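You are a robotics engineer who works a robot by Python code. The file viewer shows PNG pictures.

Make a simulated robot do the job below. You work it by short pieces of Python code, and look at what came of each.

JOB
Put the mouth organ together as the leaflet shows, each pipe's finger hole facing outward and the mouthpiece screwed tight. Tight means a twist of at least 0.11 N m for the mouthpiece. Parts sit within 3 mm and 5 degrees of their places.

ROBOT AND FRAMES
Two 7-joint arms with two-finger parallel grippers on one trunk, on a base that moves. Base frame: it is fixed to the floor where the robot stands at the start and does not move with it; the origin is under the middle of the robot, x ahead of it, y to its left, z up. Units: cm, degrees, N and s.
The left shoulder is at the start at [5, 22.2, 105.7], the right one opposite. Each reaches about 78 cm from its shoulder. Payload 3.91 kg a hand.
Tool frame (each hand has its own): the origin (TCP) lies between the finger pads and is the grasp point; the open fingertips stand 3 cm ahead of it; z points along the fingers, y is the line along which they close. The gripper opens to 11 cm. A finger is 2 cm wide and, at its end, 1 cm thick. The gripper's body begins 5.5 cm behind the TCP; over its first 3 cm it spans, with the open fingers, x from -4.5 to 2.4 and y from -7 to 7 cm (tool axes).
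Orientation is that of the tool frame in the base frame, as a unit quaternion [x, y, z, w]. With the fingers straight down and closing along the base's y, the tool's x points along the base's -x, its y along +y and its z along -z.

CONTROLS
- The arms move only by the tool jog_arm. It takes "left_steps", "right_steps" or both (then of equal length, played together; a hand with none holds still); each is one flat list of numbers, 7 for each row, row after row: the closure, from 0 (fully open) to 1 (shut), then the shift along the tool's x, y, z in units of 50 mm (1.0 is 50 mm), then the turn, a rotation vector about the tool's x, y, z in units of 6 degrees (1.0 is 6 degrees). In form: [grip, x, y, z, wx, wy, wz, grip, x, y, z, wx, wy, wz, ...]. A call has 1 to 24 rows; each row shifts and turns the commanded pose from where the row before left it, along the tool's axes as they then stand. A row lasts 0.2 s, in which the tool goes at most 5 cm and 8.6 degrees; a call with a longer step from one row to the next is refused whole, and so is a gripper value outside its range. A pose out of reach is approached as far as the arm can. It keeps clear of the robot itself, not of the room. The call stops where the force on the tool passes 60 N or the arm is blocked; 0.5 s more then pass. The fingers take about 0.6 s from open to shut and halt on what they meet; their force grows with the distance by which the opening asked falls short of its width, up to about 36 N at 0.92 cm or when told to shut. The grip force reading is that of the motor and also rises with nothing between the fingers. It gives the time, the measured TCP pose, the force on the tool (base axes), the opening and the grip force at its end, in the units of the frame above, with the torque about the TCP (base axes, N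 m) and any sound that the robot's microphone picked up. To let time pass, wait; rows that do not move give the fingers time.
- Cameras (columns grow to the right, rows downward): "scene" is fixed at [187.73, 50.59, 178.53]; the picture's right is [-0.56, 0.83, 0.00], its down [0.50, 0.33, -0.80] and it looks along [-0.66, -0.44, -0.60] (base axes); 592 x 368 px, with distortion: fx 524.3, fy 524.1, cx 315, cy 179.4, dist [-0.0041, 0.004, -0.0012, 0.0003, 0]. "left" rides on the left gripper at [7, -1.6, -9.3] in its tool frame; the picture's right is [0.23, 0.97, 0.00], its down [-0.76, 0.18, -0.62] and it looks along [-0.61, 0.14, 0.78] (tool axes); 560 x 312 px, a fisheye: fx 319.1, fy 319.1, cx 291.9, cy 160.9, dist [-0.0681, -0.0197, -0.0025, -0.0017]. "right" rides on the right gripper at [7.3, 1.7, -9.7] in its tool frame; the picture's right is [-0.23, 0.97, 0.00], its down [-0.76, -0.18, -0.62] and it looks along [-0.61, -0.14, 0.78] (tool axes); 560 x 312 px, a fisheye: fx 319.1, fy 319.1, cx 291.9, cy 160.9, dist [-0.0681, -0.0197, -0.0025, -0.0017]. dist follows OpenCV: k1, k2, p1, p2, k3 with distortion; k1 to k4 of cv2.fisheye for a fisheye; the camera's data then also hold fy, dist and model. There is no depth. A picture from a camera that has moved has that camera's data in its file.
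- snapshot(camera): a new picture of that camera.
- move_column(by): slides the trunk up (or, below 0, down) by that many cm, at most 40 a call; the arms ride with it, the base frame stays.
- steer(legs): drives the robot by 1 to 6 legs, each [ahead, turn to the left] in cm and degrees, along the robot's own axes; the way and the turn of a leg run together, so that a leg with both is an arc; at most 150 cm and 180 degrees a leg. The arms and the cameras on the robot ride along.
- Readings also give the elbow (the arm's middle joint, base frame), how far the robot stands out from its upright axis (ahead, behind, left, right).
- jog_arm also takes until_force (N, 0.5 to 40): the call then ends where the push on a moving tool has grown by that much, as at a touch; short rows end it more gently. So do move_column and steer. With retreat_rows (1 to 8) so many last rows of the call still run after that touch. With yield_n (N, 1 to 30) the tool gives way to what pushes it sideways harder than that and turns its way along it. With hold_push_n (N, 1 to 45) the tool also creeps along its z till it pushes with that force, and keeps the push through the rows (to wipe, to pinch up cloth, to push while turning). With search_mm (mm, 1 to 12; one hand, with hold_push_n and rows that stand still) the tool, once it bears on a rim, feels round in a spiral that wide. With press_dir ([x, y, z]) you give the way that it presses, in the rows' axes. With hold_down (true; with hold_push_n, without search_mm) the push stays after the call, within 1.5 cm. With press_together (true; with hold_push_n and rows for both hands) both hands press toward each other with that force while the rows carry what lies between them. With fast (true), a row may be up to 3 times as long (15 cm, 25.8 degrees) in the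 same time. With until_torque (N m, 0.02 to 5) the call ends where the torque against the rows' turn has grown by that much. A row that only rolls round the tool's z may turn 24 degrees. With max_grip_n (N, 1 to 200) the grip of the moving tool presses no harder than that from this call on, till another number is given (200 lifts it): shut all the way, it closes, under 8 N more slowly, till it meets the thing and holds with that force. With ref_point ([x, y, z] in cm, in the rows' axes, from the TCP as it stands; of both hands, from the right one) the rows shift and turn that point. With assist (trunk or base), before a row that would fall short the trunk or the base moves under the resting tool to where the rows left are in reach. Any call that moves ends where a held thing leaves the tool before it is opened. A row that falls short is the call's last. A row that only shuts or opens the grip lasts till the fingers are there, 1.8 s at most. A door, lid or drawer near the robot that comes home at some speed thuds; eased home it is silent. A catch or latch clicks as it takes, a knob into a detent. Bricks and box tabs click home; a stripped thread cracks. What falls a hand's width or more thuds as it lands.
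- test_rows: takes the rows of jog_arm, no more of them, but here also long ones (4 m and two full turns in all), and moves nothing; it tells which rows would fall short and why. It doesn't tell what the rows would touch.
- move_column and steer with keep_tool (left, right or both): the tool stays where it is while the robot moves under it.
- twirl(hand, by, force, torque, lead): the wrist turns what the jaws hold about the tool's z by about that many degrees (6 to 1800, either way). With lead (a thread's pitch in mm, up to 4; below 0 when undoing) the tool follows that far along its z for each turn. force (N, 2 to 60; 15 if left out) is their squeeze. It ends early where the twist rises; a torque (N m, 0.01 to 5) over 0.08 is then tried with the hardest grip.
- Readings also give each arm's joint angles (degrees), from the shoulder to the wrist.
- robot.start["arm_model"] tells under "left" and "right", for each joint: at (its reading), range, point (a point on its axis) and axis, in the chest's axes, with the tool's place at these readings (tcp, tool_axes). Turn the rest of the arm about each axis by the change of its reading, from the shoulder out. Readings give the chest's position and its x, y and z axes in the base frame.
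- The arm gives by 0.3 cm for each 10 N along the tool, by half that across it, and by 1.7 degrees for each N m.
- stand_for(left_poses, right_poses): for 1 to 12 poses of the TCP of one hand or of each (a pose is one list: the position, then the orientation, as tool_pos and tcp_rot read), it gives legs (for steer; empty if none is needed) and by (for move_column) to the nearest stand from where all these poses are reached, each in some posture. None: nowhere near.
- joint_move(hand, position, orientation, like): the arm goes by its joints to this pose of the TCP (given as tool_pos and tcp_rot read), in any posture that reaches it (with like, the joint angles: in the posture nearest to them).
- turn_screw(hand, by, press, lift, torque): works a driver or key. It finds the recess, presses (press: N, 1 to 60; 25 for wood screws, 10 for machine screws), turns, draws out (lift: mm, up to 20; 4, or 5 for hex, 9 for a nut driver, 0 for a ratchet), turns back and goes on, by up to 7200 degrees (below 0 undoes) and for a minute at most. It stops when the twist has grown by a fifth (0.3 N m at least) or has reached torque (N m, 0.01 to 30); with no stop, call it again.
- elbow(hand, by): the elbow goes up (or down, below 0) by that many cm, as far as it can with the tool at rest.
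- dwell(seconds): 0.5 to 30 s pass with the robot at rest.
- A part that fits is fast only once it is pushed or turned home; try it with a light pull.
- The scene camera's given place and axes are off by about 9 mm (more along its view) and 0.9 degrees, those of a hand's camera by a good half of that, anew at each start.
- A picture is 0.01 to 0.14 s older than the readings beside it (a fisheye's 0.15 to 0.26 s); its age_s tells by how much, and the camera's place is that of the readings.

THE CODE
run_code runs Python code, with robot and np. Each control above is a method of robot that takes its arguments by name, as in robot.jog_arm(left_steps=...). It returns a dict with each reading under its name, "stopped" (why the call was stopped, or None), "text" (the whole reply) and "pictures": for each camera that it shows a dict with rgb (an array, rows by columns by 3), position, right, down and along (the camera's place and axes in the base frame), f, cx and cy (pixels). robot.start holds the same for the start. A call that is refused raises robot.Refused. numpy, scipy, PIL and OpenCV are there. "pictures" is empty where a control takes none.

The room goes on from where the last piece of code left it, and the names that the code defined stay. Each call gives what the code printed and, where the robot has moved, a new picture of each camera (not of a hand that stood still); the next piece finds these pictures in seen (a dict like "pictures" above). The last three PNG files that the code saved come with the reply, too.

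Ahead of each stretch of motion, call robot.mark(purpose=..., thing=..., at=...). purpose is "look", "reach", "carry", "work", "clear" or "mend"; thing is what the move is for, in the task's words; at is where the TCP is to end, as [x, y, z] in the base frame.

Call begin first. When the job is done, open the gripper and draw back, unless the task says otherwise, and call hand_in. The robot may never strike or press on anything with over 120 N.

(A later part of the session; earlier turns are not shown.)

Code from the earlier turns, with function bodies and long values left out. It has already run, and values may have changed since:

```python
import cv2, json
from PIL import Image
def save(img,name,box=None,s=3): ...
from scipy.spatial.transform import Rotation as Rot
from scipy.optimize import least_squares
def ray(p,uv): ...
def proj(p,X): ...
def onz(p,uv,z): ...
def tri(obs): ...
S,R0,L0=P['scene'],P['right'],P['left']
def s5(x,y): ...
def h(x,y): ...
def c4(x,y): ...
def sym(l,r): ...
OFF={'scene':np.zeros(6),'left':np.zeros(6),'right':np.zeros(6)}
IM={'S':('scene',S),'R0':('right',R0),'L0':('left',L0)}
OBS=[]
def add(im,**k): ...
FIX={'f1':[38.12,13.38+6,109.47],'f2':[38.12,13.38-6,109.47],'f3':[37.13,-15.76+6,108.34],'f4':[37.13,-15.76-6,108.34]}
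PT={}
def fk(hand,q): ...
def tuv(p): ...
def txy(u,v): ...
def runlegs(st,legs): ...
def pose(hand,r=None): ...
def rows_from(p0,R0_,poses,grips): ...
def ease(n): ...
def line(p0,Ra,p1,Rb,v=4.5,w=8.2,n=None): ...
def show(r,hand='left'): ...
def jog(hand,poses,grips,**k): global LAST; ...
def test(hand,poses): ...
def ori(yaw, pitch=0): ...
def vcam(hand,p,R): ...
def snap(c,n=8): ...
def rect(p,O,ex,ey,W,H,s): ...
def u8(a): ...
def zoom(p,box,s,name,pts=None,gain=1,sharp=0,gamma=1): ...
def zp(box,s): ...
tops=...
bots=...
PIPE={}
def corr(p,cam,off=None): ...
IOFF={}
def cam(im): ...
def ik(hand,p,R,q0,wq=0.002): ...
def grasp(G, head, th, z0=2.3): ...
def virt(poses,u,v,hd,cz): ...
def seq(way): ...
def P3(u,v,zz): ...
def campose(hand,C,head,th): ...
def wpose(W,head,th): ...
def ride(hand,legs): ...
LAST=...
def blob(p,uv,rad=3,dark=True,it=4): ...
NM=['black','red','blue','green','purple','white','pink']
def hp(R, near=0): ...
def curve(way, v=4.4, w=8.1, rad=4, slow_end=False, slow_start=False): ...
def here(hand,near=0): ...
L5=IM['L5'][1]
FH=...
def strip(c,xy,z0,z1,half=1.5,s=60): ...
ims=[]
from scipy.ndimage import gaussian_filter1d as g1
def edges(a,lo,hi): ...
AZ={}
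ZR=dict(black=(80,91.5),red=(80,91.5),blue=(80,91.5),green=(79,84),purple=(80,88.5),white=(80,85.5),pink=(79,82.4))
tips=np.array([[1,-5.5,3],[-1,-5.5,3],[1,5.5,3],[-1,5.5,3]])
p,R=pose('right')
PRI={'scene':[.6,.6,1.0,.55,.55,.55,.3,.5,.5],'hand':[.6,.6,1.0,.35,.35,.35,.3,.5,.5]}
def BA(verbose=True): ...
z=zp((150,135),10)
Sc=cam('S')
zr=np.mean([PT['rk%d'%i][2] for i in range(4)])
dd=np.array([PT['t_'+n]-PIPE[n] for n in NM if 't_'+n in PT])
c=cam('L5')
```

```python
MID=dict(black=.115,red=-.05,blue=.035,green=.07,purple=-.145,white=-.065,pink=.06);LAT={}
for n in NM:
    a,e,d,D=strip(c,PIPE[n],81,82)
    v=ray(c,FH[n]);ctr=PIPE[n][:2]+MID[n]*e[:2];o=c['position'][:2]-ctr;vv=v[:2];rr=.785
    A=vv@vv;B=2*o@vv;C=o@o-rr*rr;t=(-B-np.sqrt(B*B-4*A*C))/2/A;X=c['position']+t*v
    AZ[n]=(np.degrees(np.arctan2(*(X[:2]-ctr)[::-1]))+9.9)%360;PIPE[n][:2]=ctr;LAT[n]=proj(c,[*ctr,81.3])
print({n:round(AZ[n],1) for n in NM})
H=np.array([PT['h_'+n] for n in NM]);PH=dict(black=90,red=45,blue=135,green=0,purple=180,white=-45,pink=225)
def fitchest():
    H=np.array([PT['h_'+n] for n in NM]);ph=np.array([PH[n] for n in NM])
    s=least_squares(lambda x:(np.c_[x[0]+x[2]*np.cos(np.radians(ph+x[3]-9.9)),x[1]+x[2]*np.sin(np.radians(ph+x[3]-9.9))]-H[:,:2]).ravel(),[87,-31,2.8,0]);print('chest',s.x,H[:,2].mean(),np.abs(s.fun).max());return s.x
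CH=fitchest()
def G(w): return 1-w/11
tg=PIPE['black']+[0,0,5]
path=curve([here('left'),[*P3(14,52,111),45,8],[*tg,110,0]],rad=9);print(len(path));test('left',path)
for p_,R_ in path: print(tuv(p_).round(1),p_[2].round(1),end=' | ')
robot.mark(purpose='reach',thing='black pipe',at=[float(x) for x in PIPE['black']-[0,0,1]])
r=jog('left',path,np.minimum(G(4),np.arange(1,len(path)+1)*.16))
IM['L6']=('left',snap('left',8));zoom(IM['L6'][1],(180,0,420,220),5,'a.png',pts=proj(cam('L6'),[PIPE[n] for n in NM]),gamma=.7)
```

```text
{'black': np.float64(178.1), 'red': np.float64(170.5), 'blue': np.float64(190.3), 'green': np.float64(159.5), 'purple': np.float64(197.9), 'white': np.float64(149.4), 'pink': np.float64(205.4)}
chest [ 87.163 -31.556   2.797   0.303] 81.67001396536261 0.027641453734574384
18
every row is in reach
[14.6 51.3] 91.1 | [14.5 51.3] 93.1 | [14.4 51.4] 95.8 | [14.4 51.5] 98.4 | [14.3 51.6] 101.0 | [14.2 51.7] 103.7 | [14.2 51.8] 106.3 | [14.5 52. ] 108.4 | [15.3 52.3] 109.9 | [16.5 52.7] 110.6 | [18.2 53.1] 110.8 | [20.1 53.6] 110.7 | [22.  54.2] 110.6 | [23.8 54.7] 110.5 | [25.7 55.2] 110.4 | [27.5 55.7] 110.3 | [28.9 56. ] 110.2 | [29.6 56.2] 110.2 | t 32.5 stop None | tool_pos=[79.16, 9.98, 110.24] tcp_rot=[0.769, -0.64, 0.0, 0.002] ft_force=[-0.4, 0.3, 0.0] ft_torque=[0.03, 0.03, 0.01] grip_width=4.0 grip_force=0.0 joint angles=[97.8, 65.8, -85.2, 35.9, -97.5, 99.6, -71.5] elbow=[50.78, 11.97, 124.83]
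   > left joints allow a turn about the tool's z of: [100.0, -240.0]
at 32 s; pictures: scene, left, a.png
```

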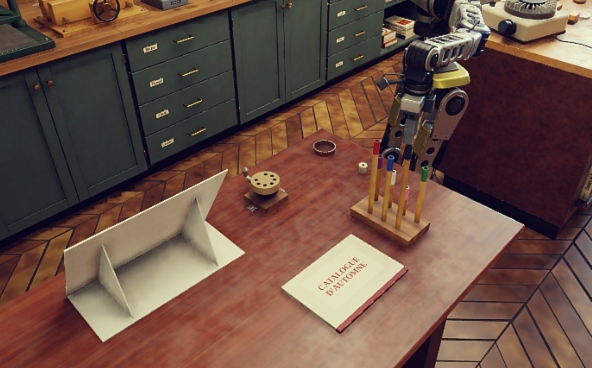

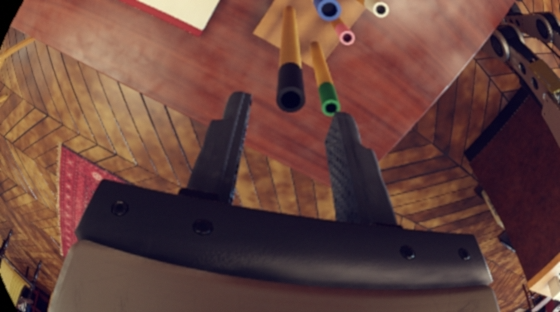

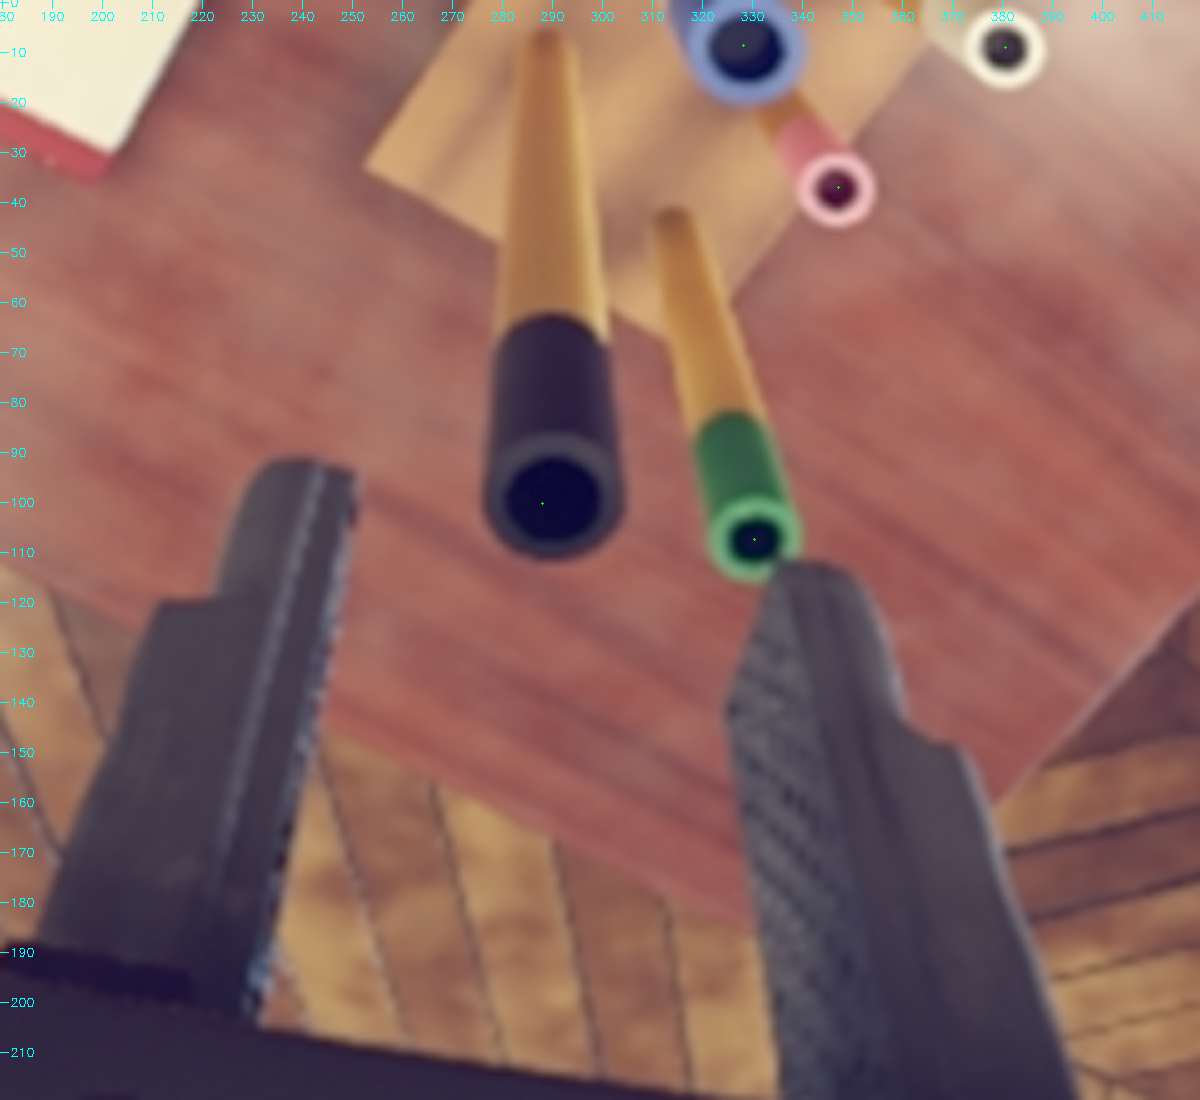

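```python
z=zp((180,0),5)
add('L6',t_black=z(553,498),t_green=z(755,538),t_blue=z(745,46),t_pink=z(836,188),t_white=z(1004,47),rk2=z(362,166))
p,R=pose('left')
for i,(tp,uv) in enumerate([([1,-2,3],z(357,469)),([1,2,3],z(777,559)),([-1,2,3],z(724,706))]): FIX[f'lu{i}']=p+R.apply(tp);add('L6',**{f'lu{i}':uv})
BA(('t_','neck'));CH=fitchest()
for n in NM:
    o=[(cam(im),uv) for im,k,uv in OBS if k=='t_'+n]
    def f(x):
        v=ray(cam('L5'),LAT[n])[:2];v/=np.linalg.norm(v);w=x[:2]-cam('L5')['position'][:2]
        return np.r_[np.concatenate([proj(c_,x)-uv for c_,uv in o])/.3,(v[0]*w[1]-v[1]*w[0])/.03]
    s=least_squares(f,PIPE[n]);PIPE[n]=s.x;print(n,s.x,tuv(s.x),np.abs(s.fun).max().round(1))
S6=snap('scene',6)
st=np.array(LAST['robot x, y, heading']);Rb=Rot.from_euler('z',st[2],degrees=True)
grid=[np.r_[st[:2],0]+Rb.apply([x,16,zz]) for x in(-10,0,10,20) for zz in(55,65,75,85,95)]
zoom(S6,(370,30,490,190),7,'a.png',pts=proj(cam('S'),grid),gamma=.6)
```

```text
rms(sig) 0.5846232154916589 [('L6', 'lu0', array([4.1, 0.6])), ('L6', 'lu2', array([-0.9,  2.1]))]
scene [ 0.67  0.04  0.39  0.12  0.79 -0.12  0.06 -0.06  0.01] [0.39 0.44 0.49 0.17 0.15 0.13]
left [ 0.15  0.11 -1.58  0.21  0.2   0.33 -0.11 -0.01  0.19] [0.06 0.06 0.09 0.15 0.14 0.09]
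right [-0.06 -0.42 -0.65 -0.74 -0.13 -0.09 -0.09 -0.1  -0.14] [0.07 0.08 0.09 0.18 0.14 0.11]
neck [ 85.62 -40.52  81.12] [0.13 0.14 0.19]
t_black [ 79.16   9.97 105.08] [0.04 0.06 0.12]
t_blue [78.38  5.11 99.16] [0.05 0.04 0.14]
t_green [73.7  13.48 96.07] [0.05 0.05 0.1 ]
t_pink [72.83  8.64 86.94] [0.06 0.03 0.04]
t_purple [71.34 -1.26 93.05] [0.08 0.09 0.09]
t_red [ 77.51   0.09 102.07] [0.09 0.1  0.08]
t_white [72.    3.76 89.87] [0.06 0.03 0.04]
chest [ 87.138 -31.523   2.795   0.292] 81.69636683709084 0.02855762839156739
black [ 79.16    9.978 105.069] [29.342 56.159] 0.4
red [ 77.559   0.182 102.049] [29.449 46.234] 0.8
blue [78.383  5.107 99.16 ] [29.414 51.227] 0.8
green [73.708 13.464 96.085] [23.371 58.656] 0.3
purple [71.345 -1.25  93.04 ] [23.574 43.755] 0.4
white [72.     3.755 89.868] [23.358 48.797] 1.3
pink [72.829  8.629 86.94 ] [23.337 53.742] 1.4
at 32 s; pictures: a.png
```

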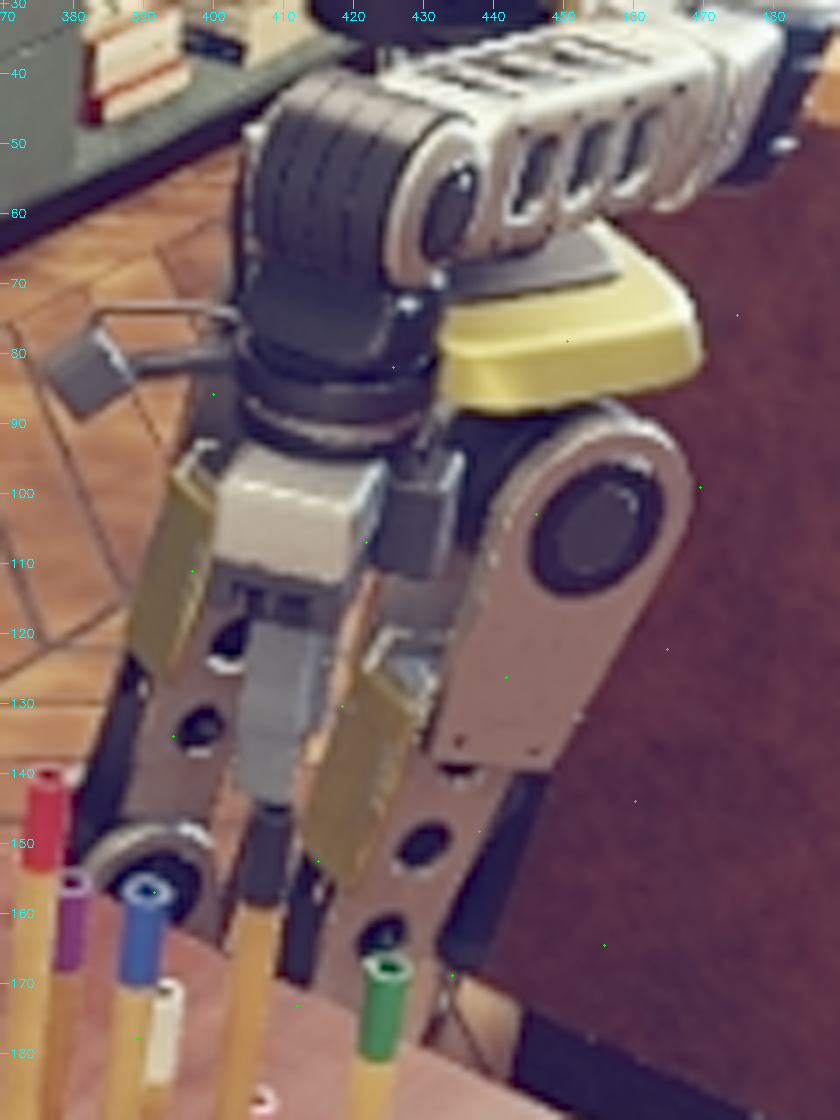

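```python
legs=[[11.5,0],[10.5,-13.5]];e=runlegs(LAST['robot x, y, heading'],legs);print(tuv(e),e[2]+9.9)
robot.mark(purpose='reach',thing='black pipe',at=[float(x) for x in PIPE['black']-[0,0,1]])
r=robot.steer(legs=legs,keep_tool='left');LAST=r;print(r['text']);print(tuv(r['robot x, y, heading']),r['robot x, y, heading'][2]+9.9)
```

```text
[-19.95    8.018] -41.9
time: 39.0
left_tool_pos: [79.3, 9.86, 110.12]
left_tcp_rot: [0.766, -0.643, 0.002, 0.001]
left_ft_force: [1.0, -0.1, 1.3]
left_ft_torque: [0.0, 0.0, 0.02]
left_grip_width: 4.0
left_grip_force: 0.0
left_joint angles: [99.4, 109.6, -82.1, 79.2, -96.2, 105.6, -67.1]
left_elbow: [51.77, 14.4, 121.71]
right_tool_pos: [33.9, -61.55, 127.71]
right_tcp_rot: [0.379, 0.926, 0.001, -0.001]
right_ft_force: [-0.1, 0.1, 0.0]
right_ft_torque: [0.01, 0.01, 0.05]
right_grip_width: 11.01
right_grip_force: 0.0
right_joint angles: [115.8, 38.8, -75.3, 100.0, -62.3, 115.1, -109.5]
right_elbow: [9.98, -71.27, 133.49]
trunk travel left (down, up): [-46.8, 1.5]
robot x, y, heading: [18.2, -24.58, -44.3]
stands out: [41.6, 29.3, 73.1, 46.1]
chest position: [18.28, -24.39, 122.51]
chest axes: [[0.7161, -0.698, 0.0], [0.698, 0.7161, 0.0], [0.0, 0.0, 1.0]]
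stops so far: 1
stopped in leg 2: the robot was blocked (the scanner: something stands in the base's way); the commanded pose is now the measured one
[-24.769  11.635] -34.4
at 39 s; pictures: scene, right
```

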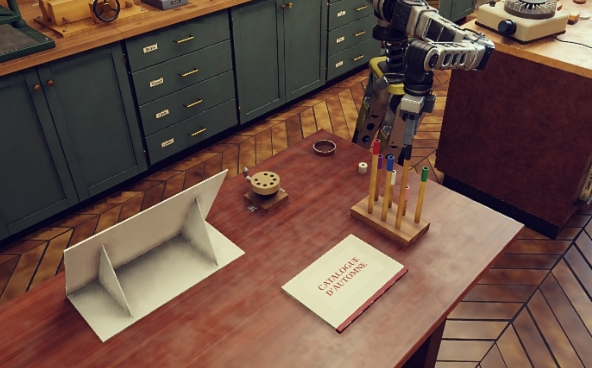

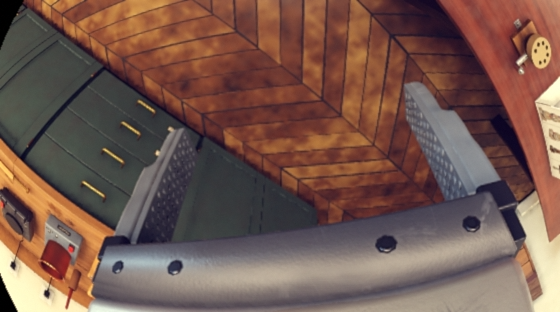

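```python
IM['R7']=('right',snap('right',6))
for n in NM: add('R7',**{'h_'+n:blob(IM['R7'][1],proj(cam('R7'),PT['h_'+n]),2.3)})
HC=dict(black=None,red=157.5,blue=22.5,green=108,purple=67.5,white=67.5,pink=105)
TH=dict(black=0,red=0,blue=25,green=30,purple=35,white=35,pink=45)
def hrack(n): return (HC[n]-PH[n]+AZ[n])%360
HC['black']=110+PH['black']-AZ['black']
for hd in(-52,-58):
  stand=(-24.8,11.6,hd,122.5);print(hd)
  for n in NM:
    hr,hc,th=hrack(n),HC[n],TH[n]
    Gr=PIPE[n]-[0,0,2.3];Gc=PT['h_'+n]+[0,0,Gr[2]-77]
    way=[(P3(35,30,112),110,0),(P3(35,35,110),110,0),(Gr+[0,0,4],hr,th),(Gr,hr,th),(Gr+[0,0,9],hr,th),(Gc+[0,0,4],hc,th),(Gc,hc,th)]
    s=seq(way);print(n,round(hr),len(s),end=': ');test('left',virt(s,*stand))
```

```text
-52
black 110 7: every row is in reach
red 283 9: every row is in reach
blue 78 6: every row is in reach
green 267 8: left hand would fall short: row 7, 8 (row 7: joint 1 at its end (1 is at the shoulder); short by 0.9 cm and 2.0 degrees; another posture of the arm reaches the last pose; with assist the robot looks for a place from which the rows are in reach)
purple 85 6: every row is in reach
white 262 9: every row is in reach
pink 85 6: every row is in reach
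-58
black 110 7: every row is in reach
red 283 9: every row is in reach
blue 78 6: left hand would fall short: row 5, 6 (row 5: joint 2 at its end (1 is at the shoulder); short by 31.4 cm and 50.0 degrees; another posture of the arm reaches the last pose; with assist the robot looks for a place from which the rows are in reach)
green 267 8: left hand would fall short: row 7 (row 7: joint 6 at its end (1 is at the shoulder); short by 13.4 cm and 43.0 degrees; another posture of the arm reaches the last pose; with assist the robot looks for a place from which the rows are in reach)
purple 85 6: every row is in reach
white 262 9: every row is in reach
pink 85 6: every row is in reach
at 39 s; pictures: scene
```

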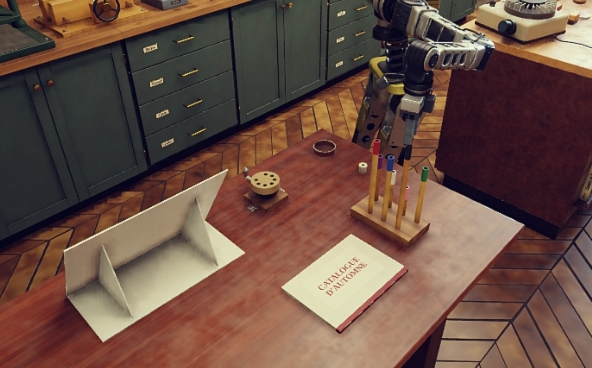

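```python
r=robot.steer(legs=[[0,-18]],keep_tool='left');LAST=r;print(r['text']);print(tuv(r['robot x, y, heading']),r['robot x, y, heading'][2]+9.9)
```

```text
time: 42.8
left_tool_pos: [79.27, 9.88, 110.06]
left_tcp_rot: [0.765, -0.644, 0.004, 0.0]
left_ft_force: [0.8, 0.3, 0.0]
left_ft_torque: [0.01, 0.05, -0.03]
left_grip_width: 4.0
left_grip_force: 0.0
left_joint angles: [98.9, 118.4, -79.6, 79.5, -97.5, 106.8, -70.2]
left_elbow: [51.61, 13.12, 120.89]
right_tool_pos: [29.86, -63.09, 127.7]
right_tcp_rot: [0.428, 0.904, 0.001, -0.001]
right_ft_force: [-0.4, -0.4, 0.4]
right_ft_torque: [-0.01, -0.02, -0.02]
right_grip_width: 11.01
right_grip_force: 0.0
right_joint angles: [115.7, 38.8, -75.1, 100.1, -62.3, 115.2, -109.3]
right_elbow: [5.08, -69.86, 133.42]
trunk travel left (down, up): [-46.7, 1.5]
robot x, y, heading: [18.1, -24.34, -50.3]
stands out: [41.6, 29.3, 74.8, 46.1]
chest position: [18.28, -24.39, 122.47]
chest axes: [[0.6386, -0.7695, 0.0], [0.7695, 0.6386, 0.0], [0.0, 0.0, 1.0]]
stops so far: 2
stopped in leg 1: the robot was blocked (the scanner: something stands in the base's way); the commanded pose is now the measured one
[-24.909  11.854] -40.4
at 43 s; pictures: scene, right
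```

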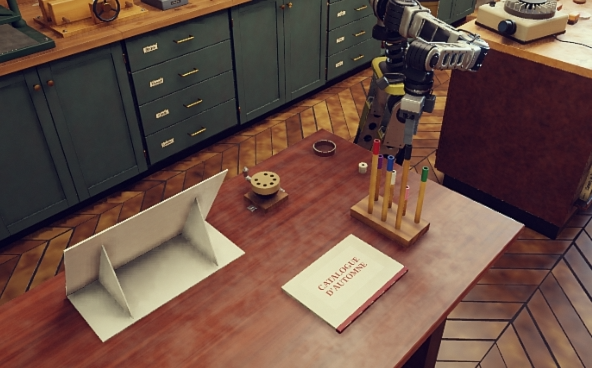

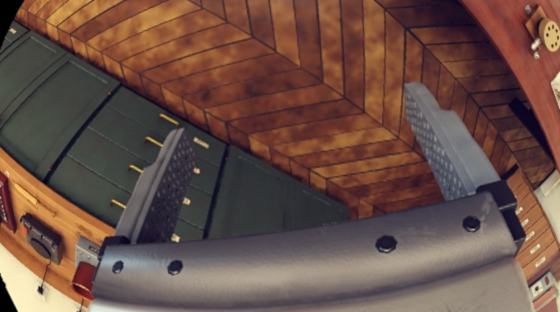

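```python
IM['R8']=('right',snap('right',6))
zoom(IM['R7'][1],(400,60,560,260),5,'a.png',gamma=.45)
zoom(IM['R1'][1],(400,0,560,200),5,'b.png',gamma=.45)
zoom(IM['R4'][1],(300,0,500,150),5,'c.png',gamma=.5)
for im,uv in[('R7',(492,122)),('R7',(500,114)),('R7',(525,160)),('R1',(508,0)),('R1',(495,140)),('R1',(476,145)),('L1',(290,152)),('L1',(290,212)),('R4',(385,15)),('R4',(410,50))]:
    print(im,uv,tuv(onz(cam(im),uv,0)),tuv(onz(cam(im),uv,20)))
print('far corner',tuv(onz(cam('R7'),(548,235),73.8)),tuv(onz(cam('L2'),(11,65),73.8)))
```

```text
R7 (492, 122) [136.185   4.423] [115.169   1.432]
R7 (500, 114) [135.453  12.135] [114.543   8.024]
R7 (525, 160) [192.912  16.044] [163.662  11.365]
R1 (508, 0) [68.074 53.005] [64.499 37.141]
R1 (495, 140) [149.445  52.649] [132.446  36.844]
R1 (476, 145) [150.885  38.978] [133.649  25.428]
L1 (290, 152) [134.851   7.177] [120.474   3.206]
L1 (290, 212) [175.912  18.356] [154.854  12.566]
R4 (385, 15) [28.835  5.461] [21.782  3.735]
R4 (410, 50) [50.517  5.482] [40.314  3.754]
far corner [164.704   0.322] [173.419   0.662]
at 43 s; pictures: a.png, b.png, c.png
```

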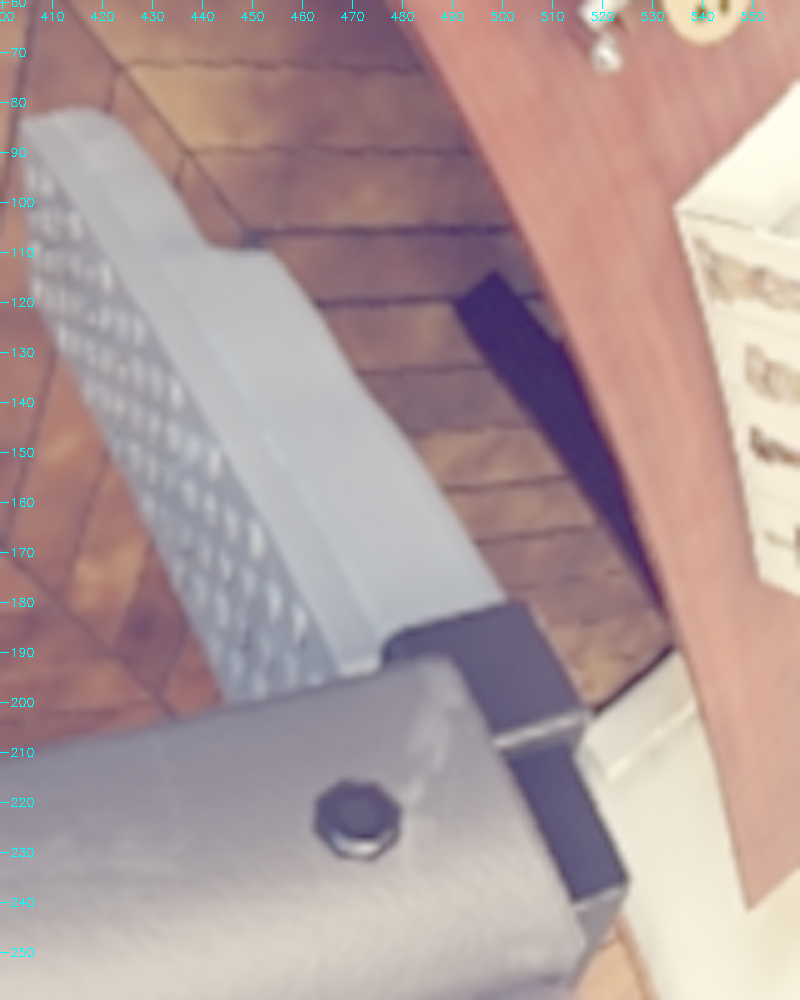

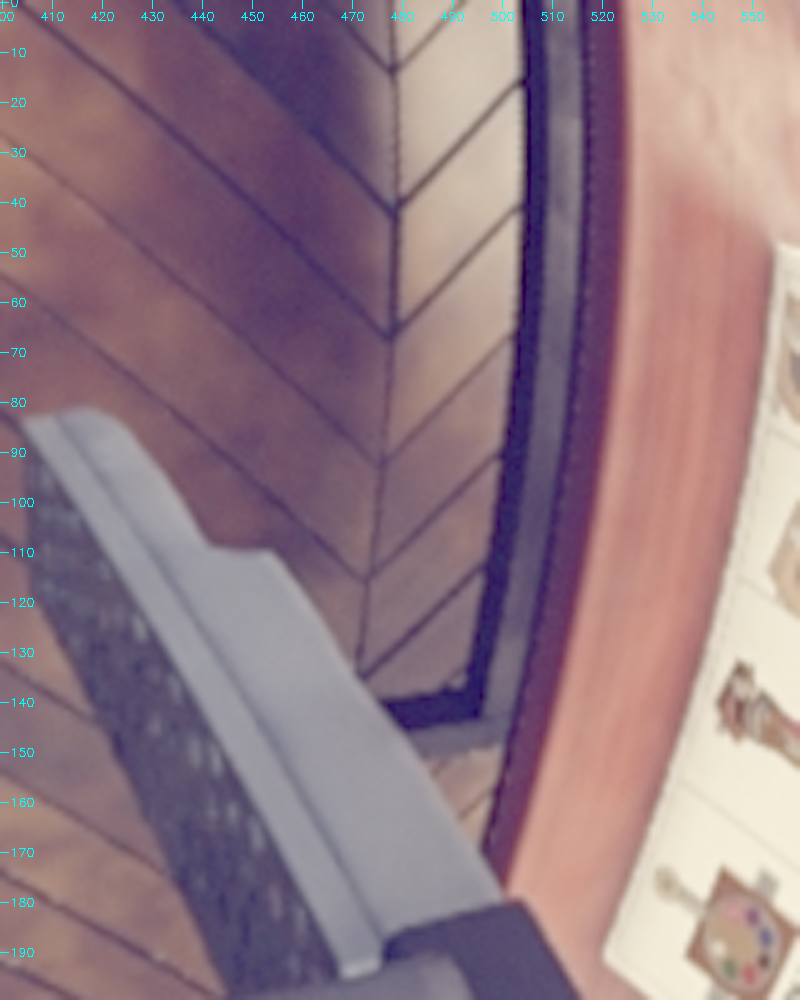

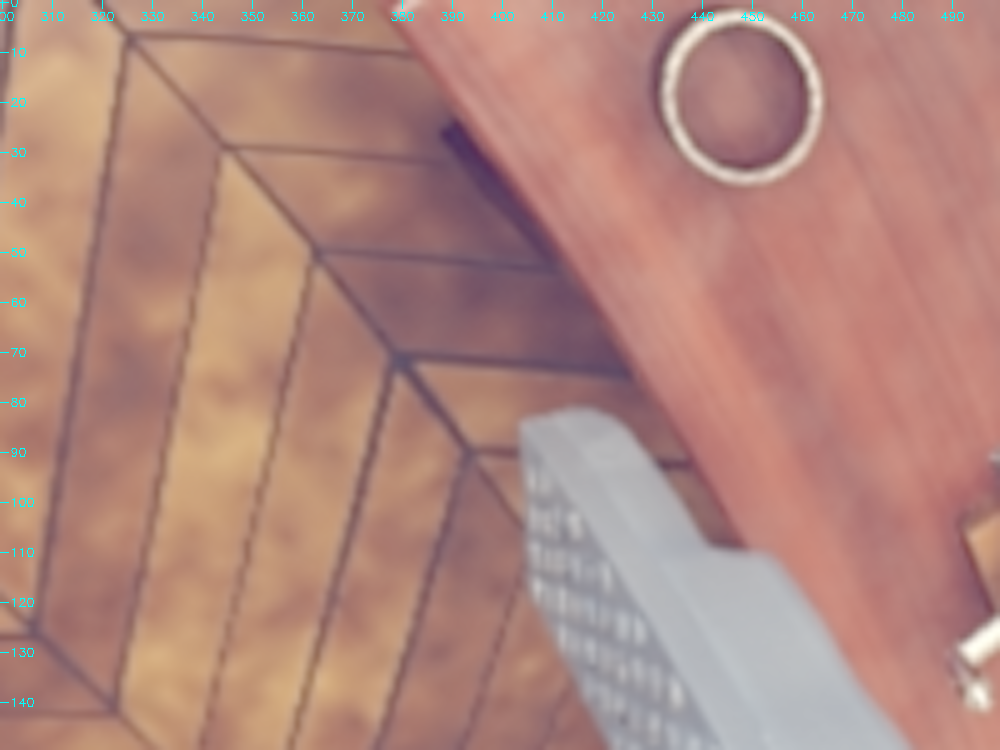

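```python
stand=(-24.8,11.8,-40.4,122.5)
for n,hc,th,cz in[('green',90,25,122.5),('green',96,25,122.5),('green',100,24,122.5),('pink',95,38,122.5),('pink',95,38,116),('pink',98,38,114),('white',67.5,35,116),('white',67.5,35,122.5),('purple',67.5,35,122.5),('blue',22.5,25,122.5),('red',157.5,0,122.5),('black',22,0,122.5)]:
    HC[n]=hc;hr=hrack(n)
    Gr=PIPE[n]-[0,0,2.6];Gc=PT['h_'+n]+[0,0,Gr[2]-76.8]
    way=[(P3(35,45,112),110,0),(P3(35,40,110),110,0),(Gr+[0,0,4],hr,th),(Gr,hr,th),(Gr+[0,0,9],hr,th),(Gc+[0,0,4],hc,th),(Gc,hc,th)]
    s=seq(way);W=s[-1][0]-s[-1][1].apply([0,0,19]);print(n,hc,th,cz,round(hr),np.linalg.norm(W-P3(-6.7,25.5,cz)).round(1),end=': ');test('left',[(p+[0,0,122.5-cz],R) for p,R in s])
print(here('right'))
q=campose('right',P3(19,-1,103),-142,-84);print(tuv(q[0]),q[0][2],proj(vcam('right',*q),[PT['h_black'],PT['h_black']+[0,0,10],PT['neck']]).round().ravel())
pathR=curve([here('right'),[*P3(12,-14,110),-90,-45],[*q[0],-142,-84]],rad=20);print(len(pathR));test('right',pathR)
```

```text
green 90 25 122.5 249 56.9: every row is in reach
green 96 25 122.5 255 57.8: every row is in reach
green 100 24 122.5 259 58.2: every row is in reach
pink 95 38 122.5 75 58.0: every row is in reach
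pink 95 38 116 75 56.5: every row is in reach
pink 98 38 114 78 56.8: left hand would fall short: row 5, 6 (row 5: joint 1, 2 at its end (1 is at the shoulder); short by 3.9 cm and 2.0 degrees; another posture of the arm reaches the last pose; with assist the robot looks for a place from which the rows are in reach)
white 67.5 35 116 262 53.5: left hand would fall short: row 9 (row 9: joint 1, 2 at its end (1 is at the shoulder); short by 4.1 cm and 0.0 degrees; another posture of the arm reaches the last pose; with assist the robot looks for a place from which the rows are in reach)
white 67.5 35 122.5 262 54.7: every row is in reach
purple 67.5 35 122.5 85 49.0: every row is in reach
blue 22.5 25 122.5 78 42.1: every row is in reach
red 157.5 0 122.5 283 53.5: every row is in reach
black 22 0 122.5 110 51.7: every row is in reach
[np.float64(29.86), np.float64(-63.09), np.float64(127.7), np.float64(-40.770626580912776), np.float64(-0.15257494011623426)]
[24.893  5.729] 94.70870782963284 [322.  97. 305.  24. 413. 124.]
19
every row is in reach
at 43 s; pictures: scene
```

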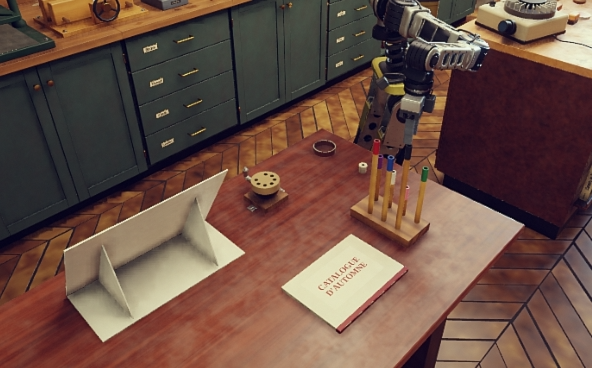

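```python
q=campose('right',P3(19,-1,103),-149,-85)
pathR=curve([here('right'),[*P3(12,-14,110),-92,-45],[*q[0],-149,-85]],rad=20);print(len(pathR));test('right',pathR)
robot.mark(purpose='look',thing='sockets of the wind chest',at=[float(x) for x in q[0]])
r=jog('right',pathR,0)
IM['R9']=('right',snap('right',12));zoom(IM['R9'][1],(200,50,420,200),6,'a.png',pts=proj(cam('R9'),[PT['h_'+n] for n in NM]+[PT['neck']]))
```

```text
19
every row is in reach
t 47.1 stop None | tool_pos=[66.85, -39.72, 95.11] tcp_rot=[0.724, 0.137, 0.665, -0.122] ft_force=[-0.1, 0.0, -0.1] ft_torque=[0.0, 0.02, 0.01] grip_width=11.01 grip_force=0.0 joint angles=[39.9, -8.4, -73.3, 63.2, -56.7, 5.2, -88.3] elbow=[21.48, -53.06, 100.53]
   > right joints allow a turn about the tool's z of: [360.0, -100.0]
   > stops so far: 2
at 47 s; pictures: scene, right, a.png
```

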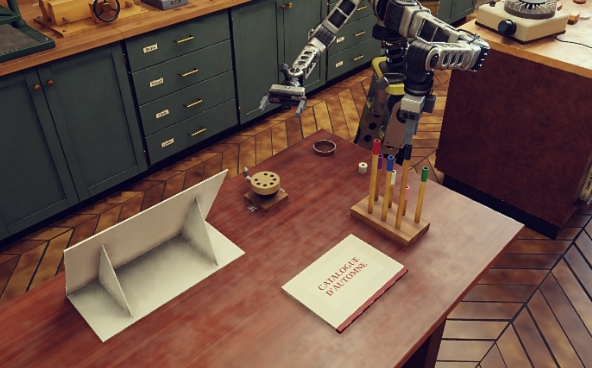

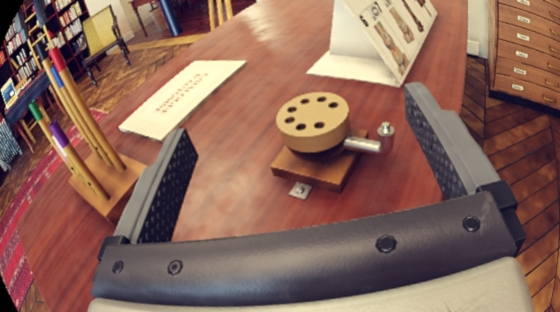

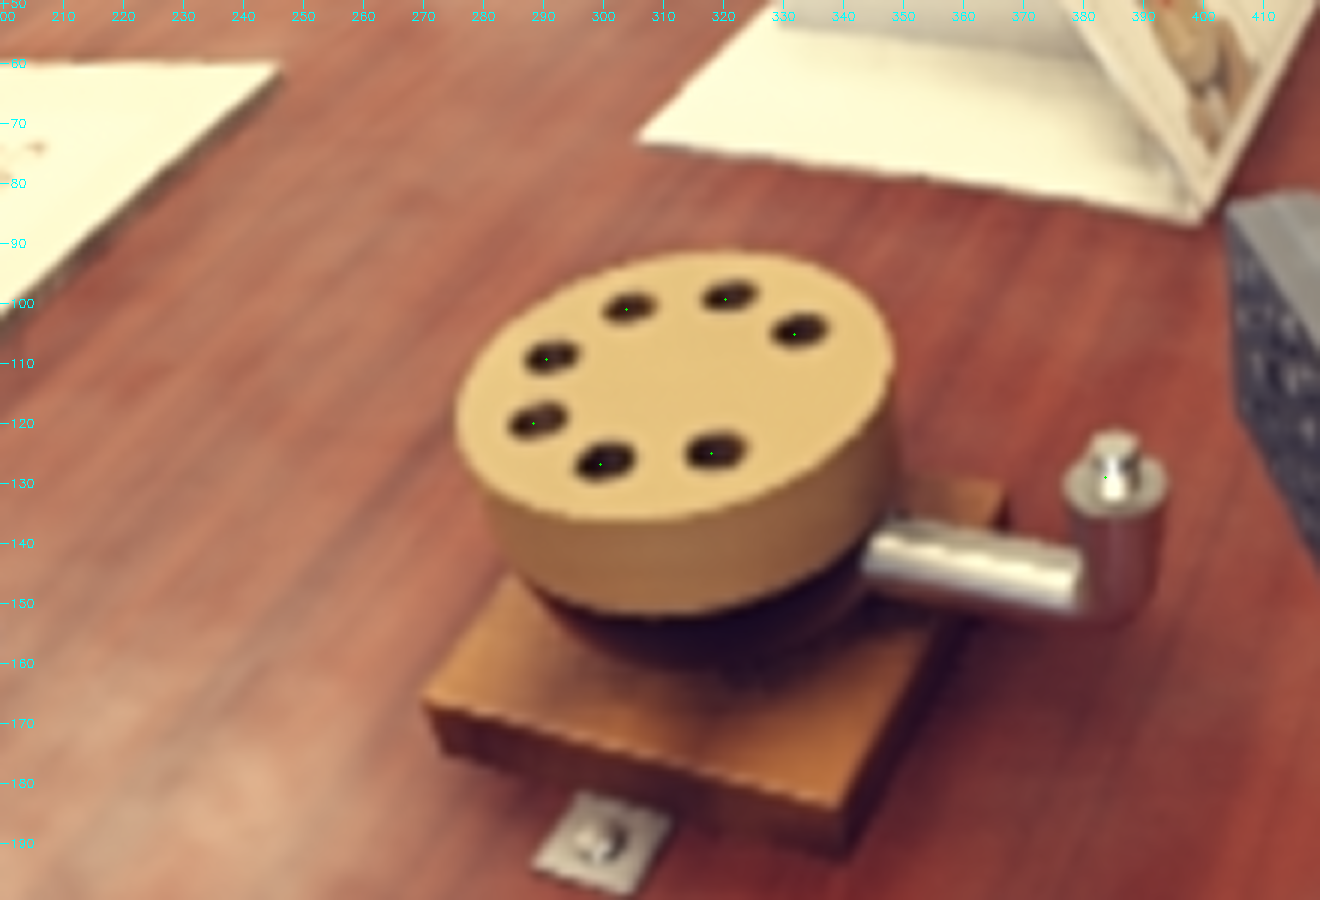

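```python
z=zp((200,50),6);R9=IM['R9'][1]
for n in NM: add('R9',**{'h_'+n:blob(R9,proj(cam('R9'),PT['h_'+n]),6.2)})
add('R9',lf4=z(634,139),lf0=z(1203,224),b1=z(1003,485))
BA(('h_b',));CH=fitchest()
tg=PIPE['black']-[0,0,.5]
robot.mark(purpose='reach',thing='black pipe',at=[float(x) for x in tg])
p,R=pose('left');path=line(p,R,tg,ori(110-9.9,0),v=2.5)
r=jog('left',path+[path[-1]]*2,[G(4)]*len(path)+[1,1])
GRIP=dict(black=pose('left'))
```

```text
rms(sig) 0.5863441921206679 [('L6', 'lu0', array([4.1, 0.6])), ('L6', 'lu2', array([-0.8,  2.1])), ('R4', 'lf0', array([-1.2, -2.5])), ('R9', 'lf0', array([-0.4, -2.2]))]
scene [ 0.67  0.05  0.3   0.13  0.78 -0.1   0.04 -0.06  0.02] [0.39 0.43 0.46 0.17 0.15 0.12]
left [ 0.15  0.12 -1.58  0.24  0.19  0.33 -0.11  0.03  0.14] [0.06 0.06 0.09 0.14 0.13 0.08]
right [-0.05 -0.4  -0.66 -0.74 -0.16 -0.11 -0.18 -0.09 -0.12] [0.06 0.08 0.09 0.14 0.13 0.09]
h_black [ 87.63 -28.79  81.7 ] [0.08 0.07 0.08]
h_blue [ 85.53 -29.29  81.7 ] [0.08 0.07 0.08]
chest [ 87.154 -31.565   2.796   0.306] 81.71035319113761 0.0192941226734078
t 48.9 stop None | tool_pos=[79.08, 10.04, 104.8] tcp_rot=[0.766, -0.643, -0.002, 0.0] ft_force=[-0.4, -0.7, -0.1] ft_torque=[-0.04, -0.03, 0.03] grip_width=1.45 grip_force=36.1 joint angles=[95.4, 120.8, -89.0, 81.2, -93.8, 95.3, -69.4] elbow=[50.31, 13.23, 121.22]
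   > left joints allow a turn about the tool's z of: [100.0, -240.0]
   > stops so far: 2
at 49 s; pictures: scene, left
```

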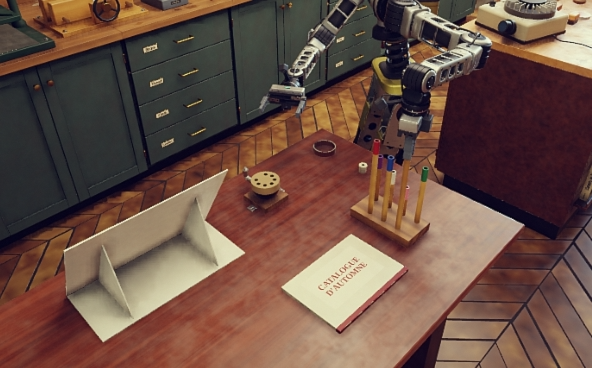

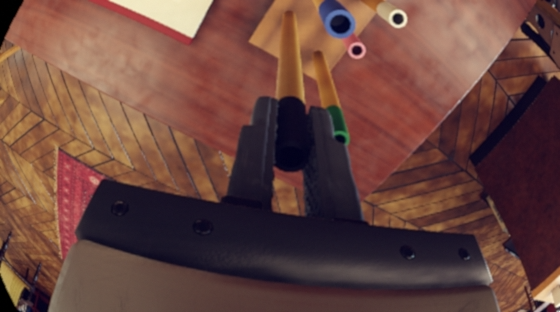

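```python
def hole(n): return np.array([CH[0]+CH[2]*np.cos(np.radians(PH[n]+CH[3]-9.9)),CH[1]+CH[2]*np.sin(np.radians(PH[n]+CH[3]-9.9)),81.71])
ZRK=76.85
def place(n,up):
    p,R=GRIP[n];Rz=Rot.from_euler('z',PH[n]+CH[3]-AZ[n],degrees=True)
    return hole(n)+[0,0,up]+Rz.apply(p-np.r_[PIPE[n][:2],ZRK]),Rz*R
robot.mark(purpose='carry',thing='black pipe',at=[float(x) for x in place('black',0)[0]])
p,R=pose('left');r=jog('left',line(p,R,p+[0,0,4.5],R,v=2),1)
a=snap('right',4);zoom(a,(20,10,180,230),5,'a.png');a=snap('scene',6);zoom(a,(360,170,440,250),10,'b.png')
```

```text
t 50.2 stop None | tool_pos=[79.01, 9.98, 109.06] tcp_rot=[0.766, -0.643, -0.002, 0.0] ft_force=[0.1, -0.7, -1.0] ft_torque=[0.01, 0.02, -0.02] grip_width=1.45 grip_force=35.8 joint angles=[90.4, 119.7, -79.4, 80.1, -92.3, 100.9, -69.6] elbow=[50.74, 12.95, 123.23]
   > left joints allow a turn about the tool's z of: [100.0, -240.0]
   > stops so far: 2
at 50 s; pictures: scene, left, a.png, b.png
```

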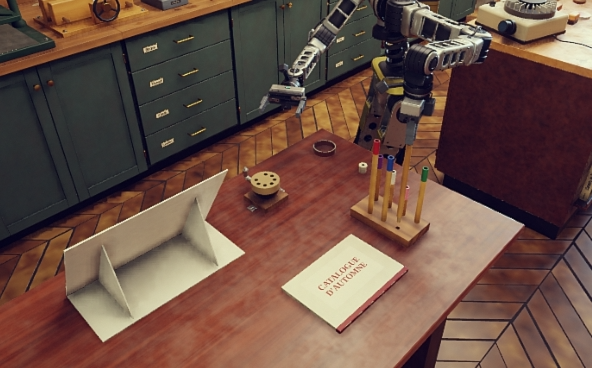

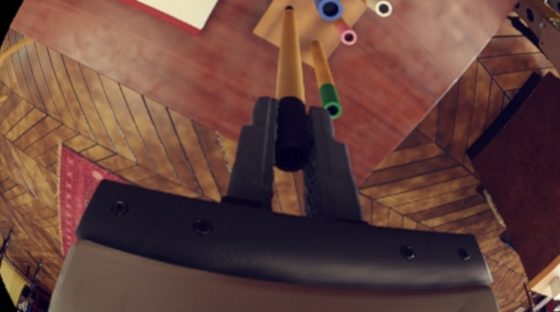

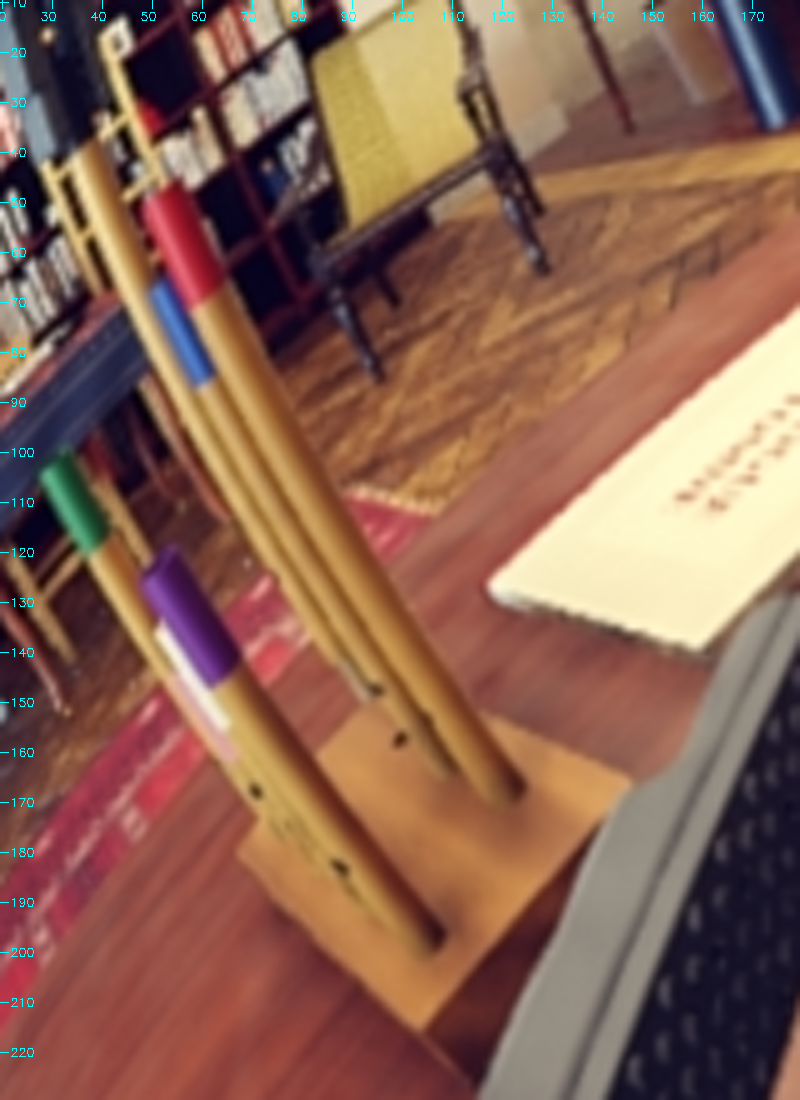

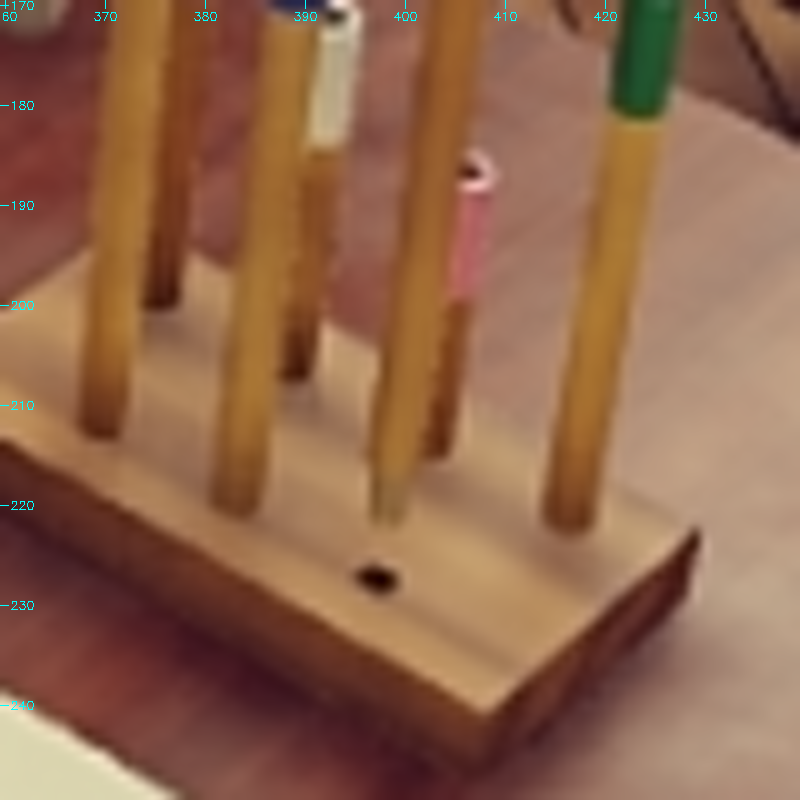

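```python
def route(hand,vias,goal,h0,h1,rad=4,**k):
    p,R=pose(hand);a=[*p,*hp(R,h0)];b=[*goal[0],*hp(goal[1],h1)]
    path=curve([a]+vias+[b],rad=rad,**k)
    ea=(ori(a[3]-9.9,a[4]).inv()*R).as_rotvec();eb=(ori(b[3]-9.9,b[4]).inv()*goal[1]).as_rotvec();n=len(path)
    return [(pp,RR*Rot.from_rotvec(ea+(eb-ea)*(i+1)/n)) for i,(pp,RR) in enumerate(path)]
g=place('black',3.2)
path=route('left',[[*P3(39,51,112),95,0]],g,110,22,rad=8);print(len(path));test('left',path)
r=jog('left',path,1)
def inhand(n,pts):  # points given as in the rack -> where they are now
    p0,R0_=GRIP[n];p,R=pose('left');return p+R.apply(R0_.inv().apply(np.array(pts)-p0))
def obsv(n,foot=2.0):
    global RA,SA
    RA=corr(corr(snap('right',8),'right'),None,IOFF['R9']);SA=corr(snap('scene',8),'scene')
    X=inhand(n,[[*PIPE[n][:2],ZRK-foot],[*PIPE[n][:2],ZRK],[*PIPE[n][:2],ZRK+4.5]]);print('pred foot',X[0],'hole',hole(n))
    ims=[]
    for c in(RA,SA):
        a,e,d,D=strip(c,hole(n),79,91,3,70);a=u8(a).copy()
        for zz in np.arange(79,91.1,1): cv2.circle(a,(210,int((91-zz)*70)),2,(0,255,0),-1)
        cv2.circle(a,(210,int((91-81.71)*70)),3,(0,255,255),-1);ims.append(a)
    Image.fromarray(np.hstack(ims)).save('a.png')
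obsv('black')
```

```text
14
every row is in reach
t 53.4 stop None | tool_pos=[87.95, -28.68, 113.1] tcp_rot=[-0.11, 0.994, -0.002, 0.001] ft_force=[0.1, -0.1, -1.0] ft_torque=[0.0, 0.01, 0.0] grip_width=1.45 grip_force=36.0 joint angles=[90.6, 62.7, -69.9, 62.0, -99.8, 108.1, -119.3] elbow=[68.07, -9.56, 123.27]
   > left joints allow a turn about the tool's z of: [50.0, -290.0]
   > stops so far: 2
pred foot [ 87.891 -28.971  83.151] hole [ 87.62  -28.809  81.71 ]
at 53 s; pictures: scene, left, a.png
```

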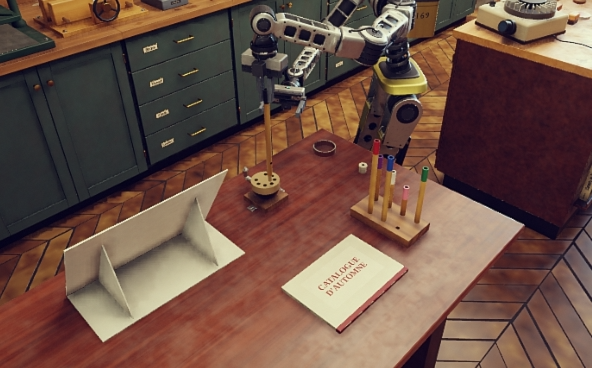

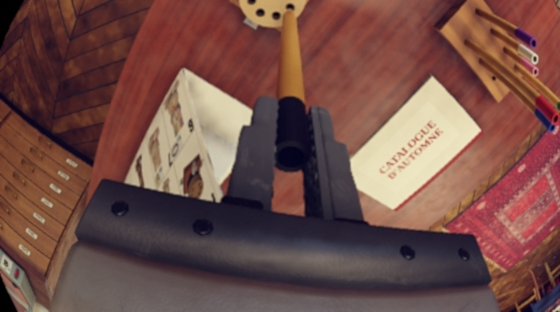

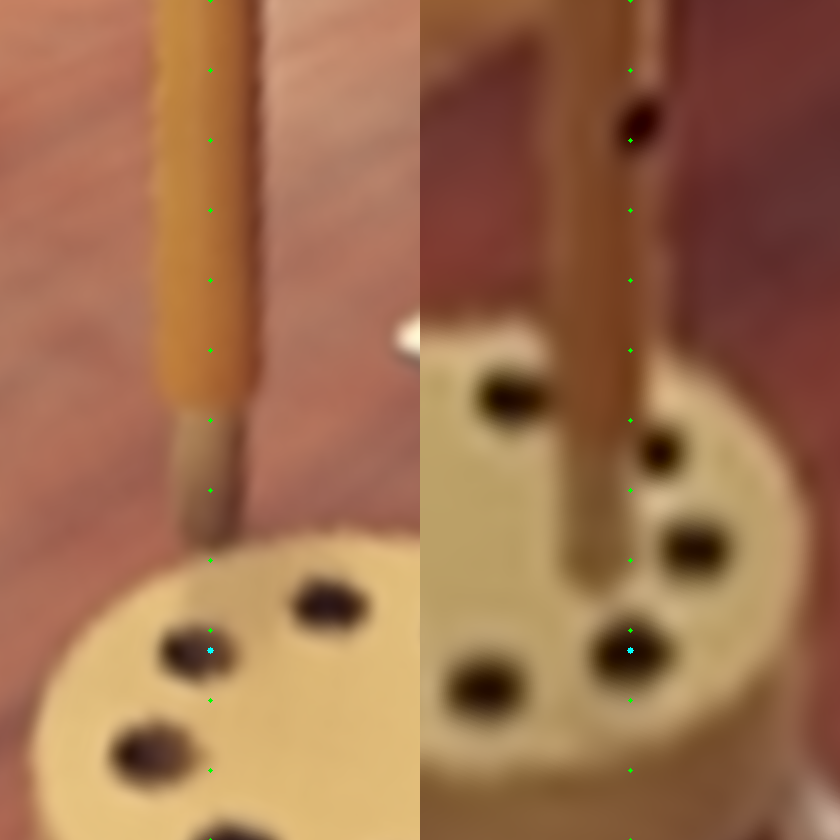

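```python
def regcam(c,ref,box):
    a=c['f32'][box[1]:box[3],box[0]:box[2]].mean(2).astype(np.float32);b=ref['f32'][box[1]:box[3],box[0]:box[2]].mean(2).astype(np.float32)
    _,M=cv2.findTransformECC(b,a,np.eye(2,3,dtype=np.float32),cv2.MOTION_TRANSLATION,(3,100,1e-6),None,1)
    q=dict(ref);q['f32']=c['f32'];q['rgb']=c['rgb'];q['cx']=ref['cx']+M[0,2];q['cy']=ref['cy']+M[1,2];return q,M[:,2]
def obsv(n,foot=2.0,z0=79,z1=91):
    global RA,SA
    s_=snap('right',8);RA,sh=regcam(s_,cam('R9'),(262,134,400,202));SA=corr(snap('scene',8),'scene')
    X=inhand(n,[[*PIPE[n][:2],ZRK-foot],[*PIPE[n][:2],ZRK],[*PIPE[n][:2],ZRK+4.5]]);print('pred foot-hole',X[0]-hole(n),'img shift',sh,'tilt',np.degrees((X[2]-X[0])[:2]/(4.5+foot)))
    ims=[]
    for c in(RA,SA):
        a,e,d,D=strip(c,hole(n),z0,z1,3,70);a=u8(a).copy();print('e',e[:2],'d',d,'tan',((c['position'][2]-83)/D).round(2))
        for zz in np.arange(z0,z1+.1,1): cv2.circle(a,(210,int((z1-zz)*70)),2,(0,255,0),-1)
        cv2.circle(a,(210,int((z1-81.71)*70)),3,(0,255,255),-1);ims.append(a)
    Image.fromarray(np.hstack(ims)).save('a.png')
obsv('black')
La=snap('left',8);IM['L10']=('left',La);print(La['age_s'],robot.snapshot(camera='left')['text'])
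zoom(La,(225,0,325,60),12,'b.png',pts=proj(cam('L10'),[hole(n) for n in NM]+list(inhand('black',[[*PIPE['black'][:2],zz] for zz in(ZRK-2,ZRK+5,ZRK+10,ZRK+15)]))))
```

```text
pred foot-hole [ 0.272 -0.162  1.441] img shift [-1.47   0.174] tilt [-0.     0.397]
e [ 0.487 -0.874] d [0.874 0.487] tan 0.63
e [-0.626  0.78 ] d [-0.78  -0.626] tan 0.75
0.203 taken
at 53 s; pictures: a.png, b.png
```

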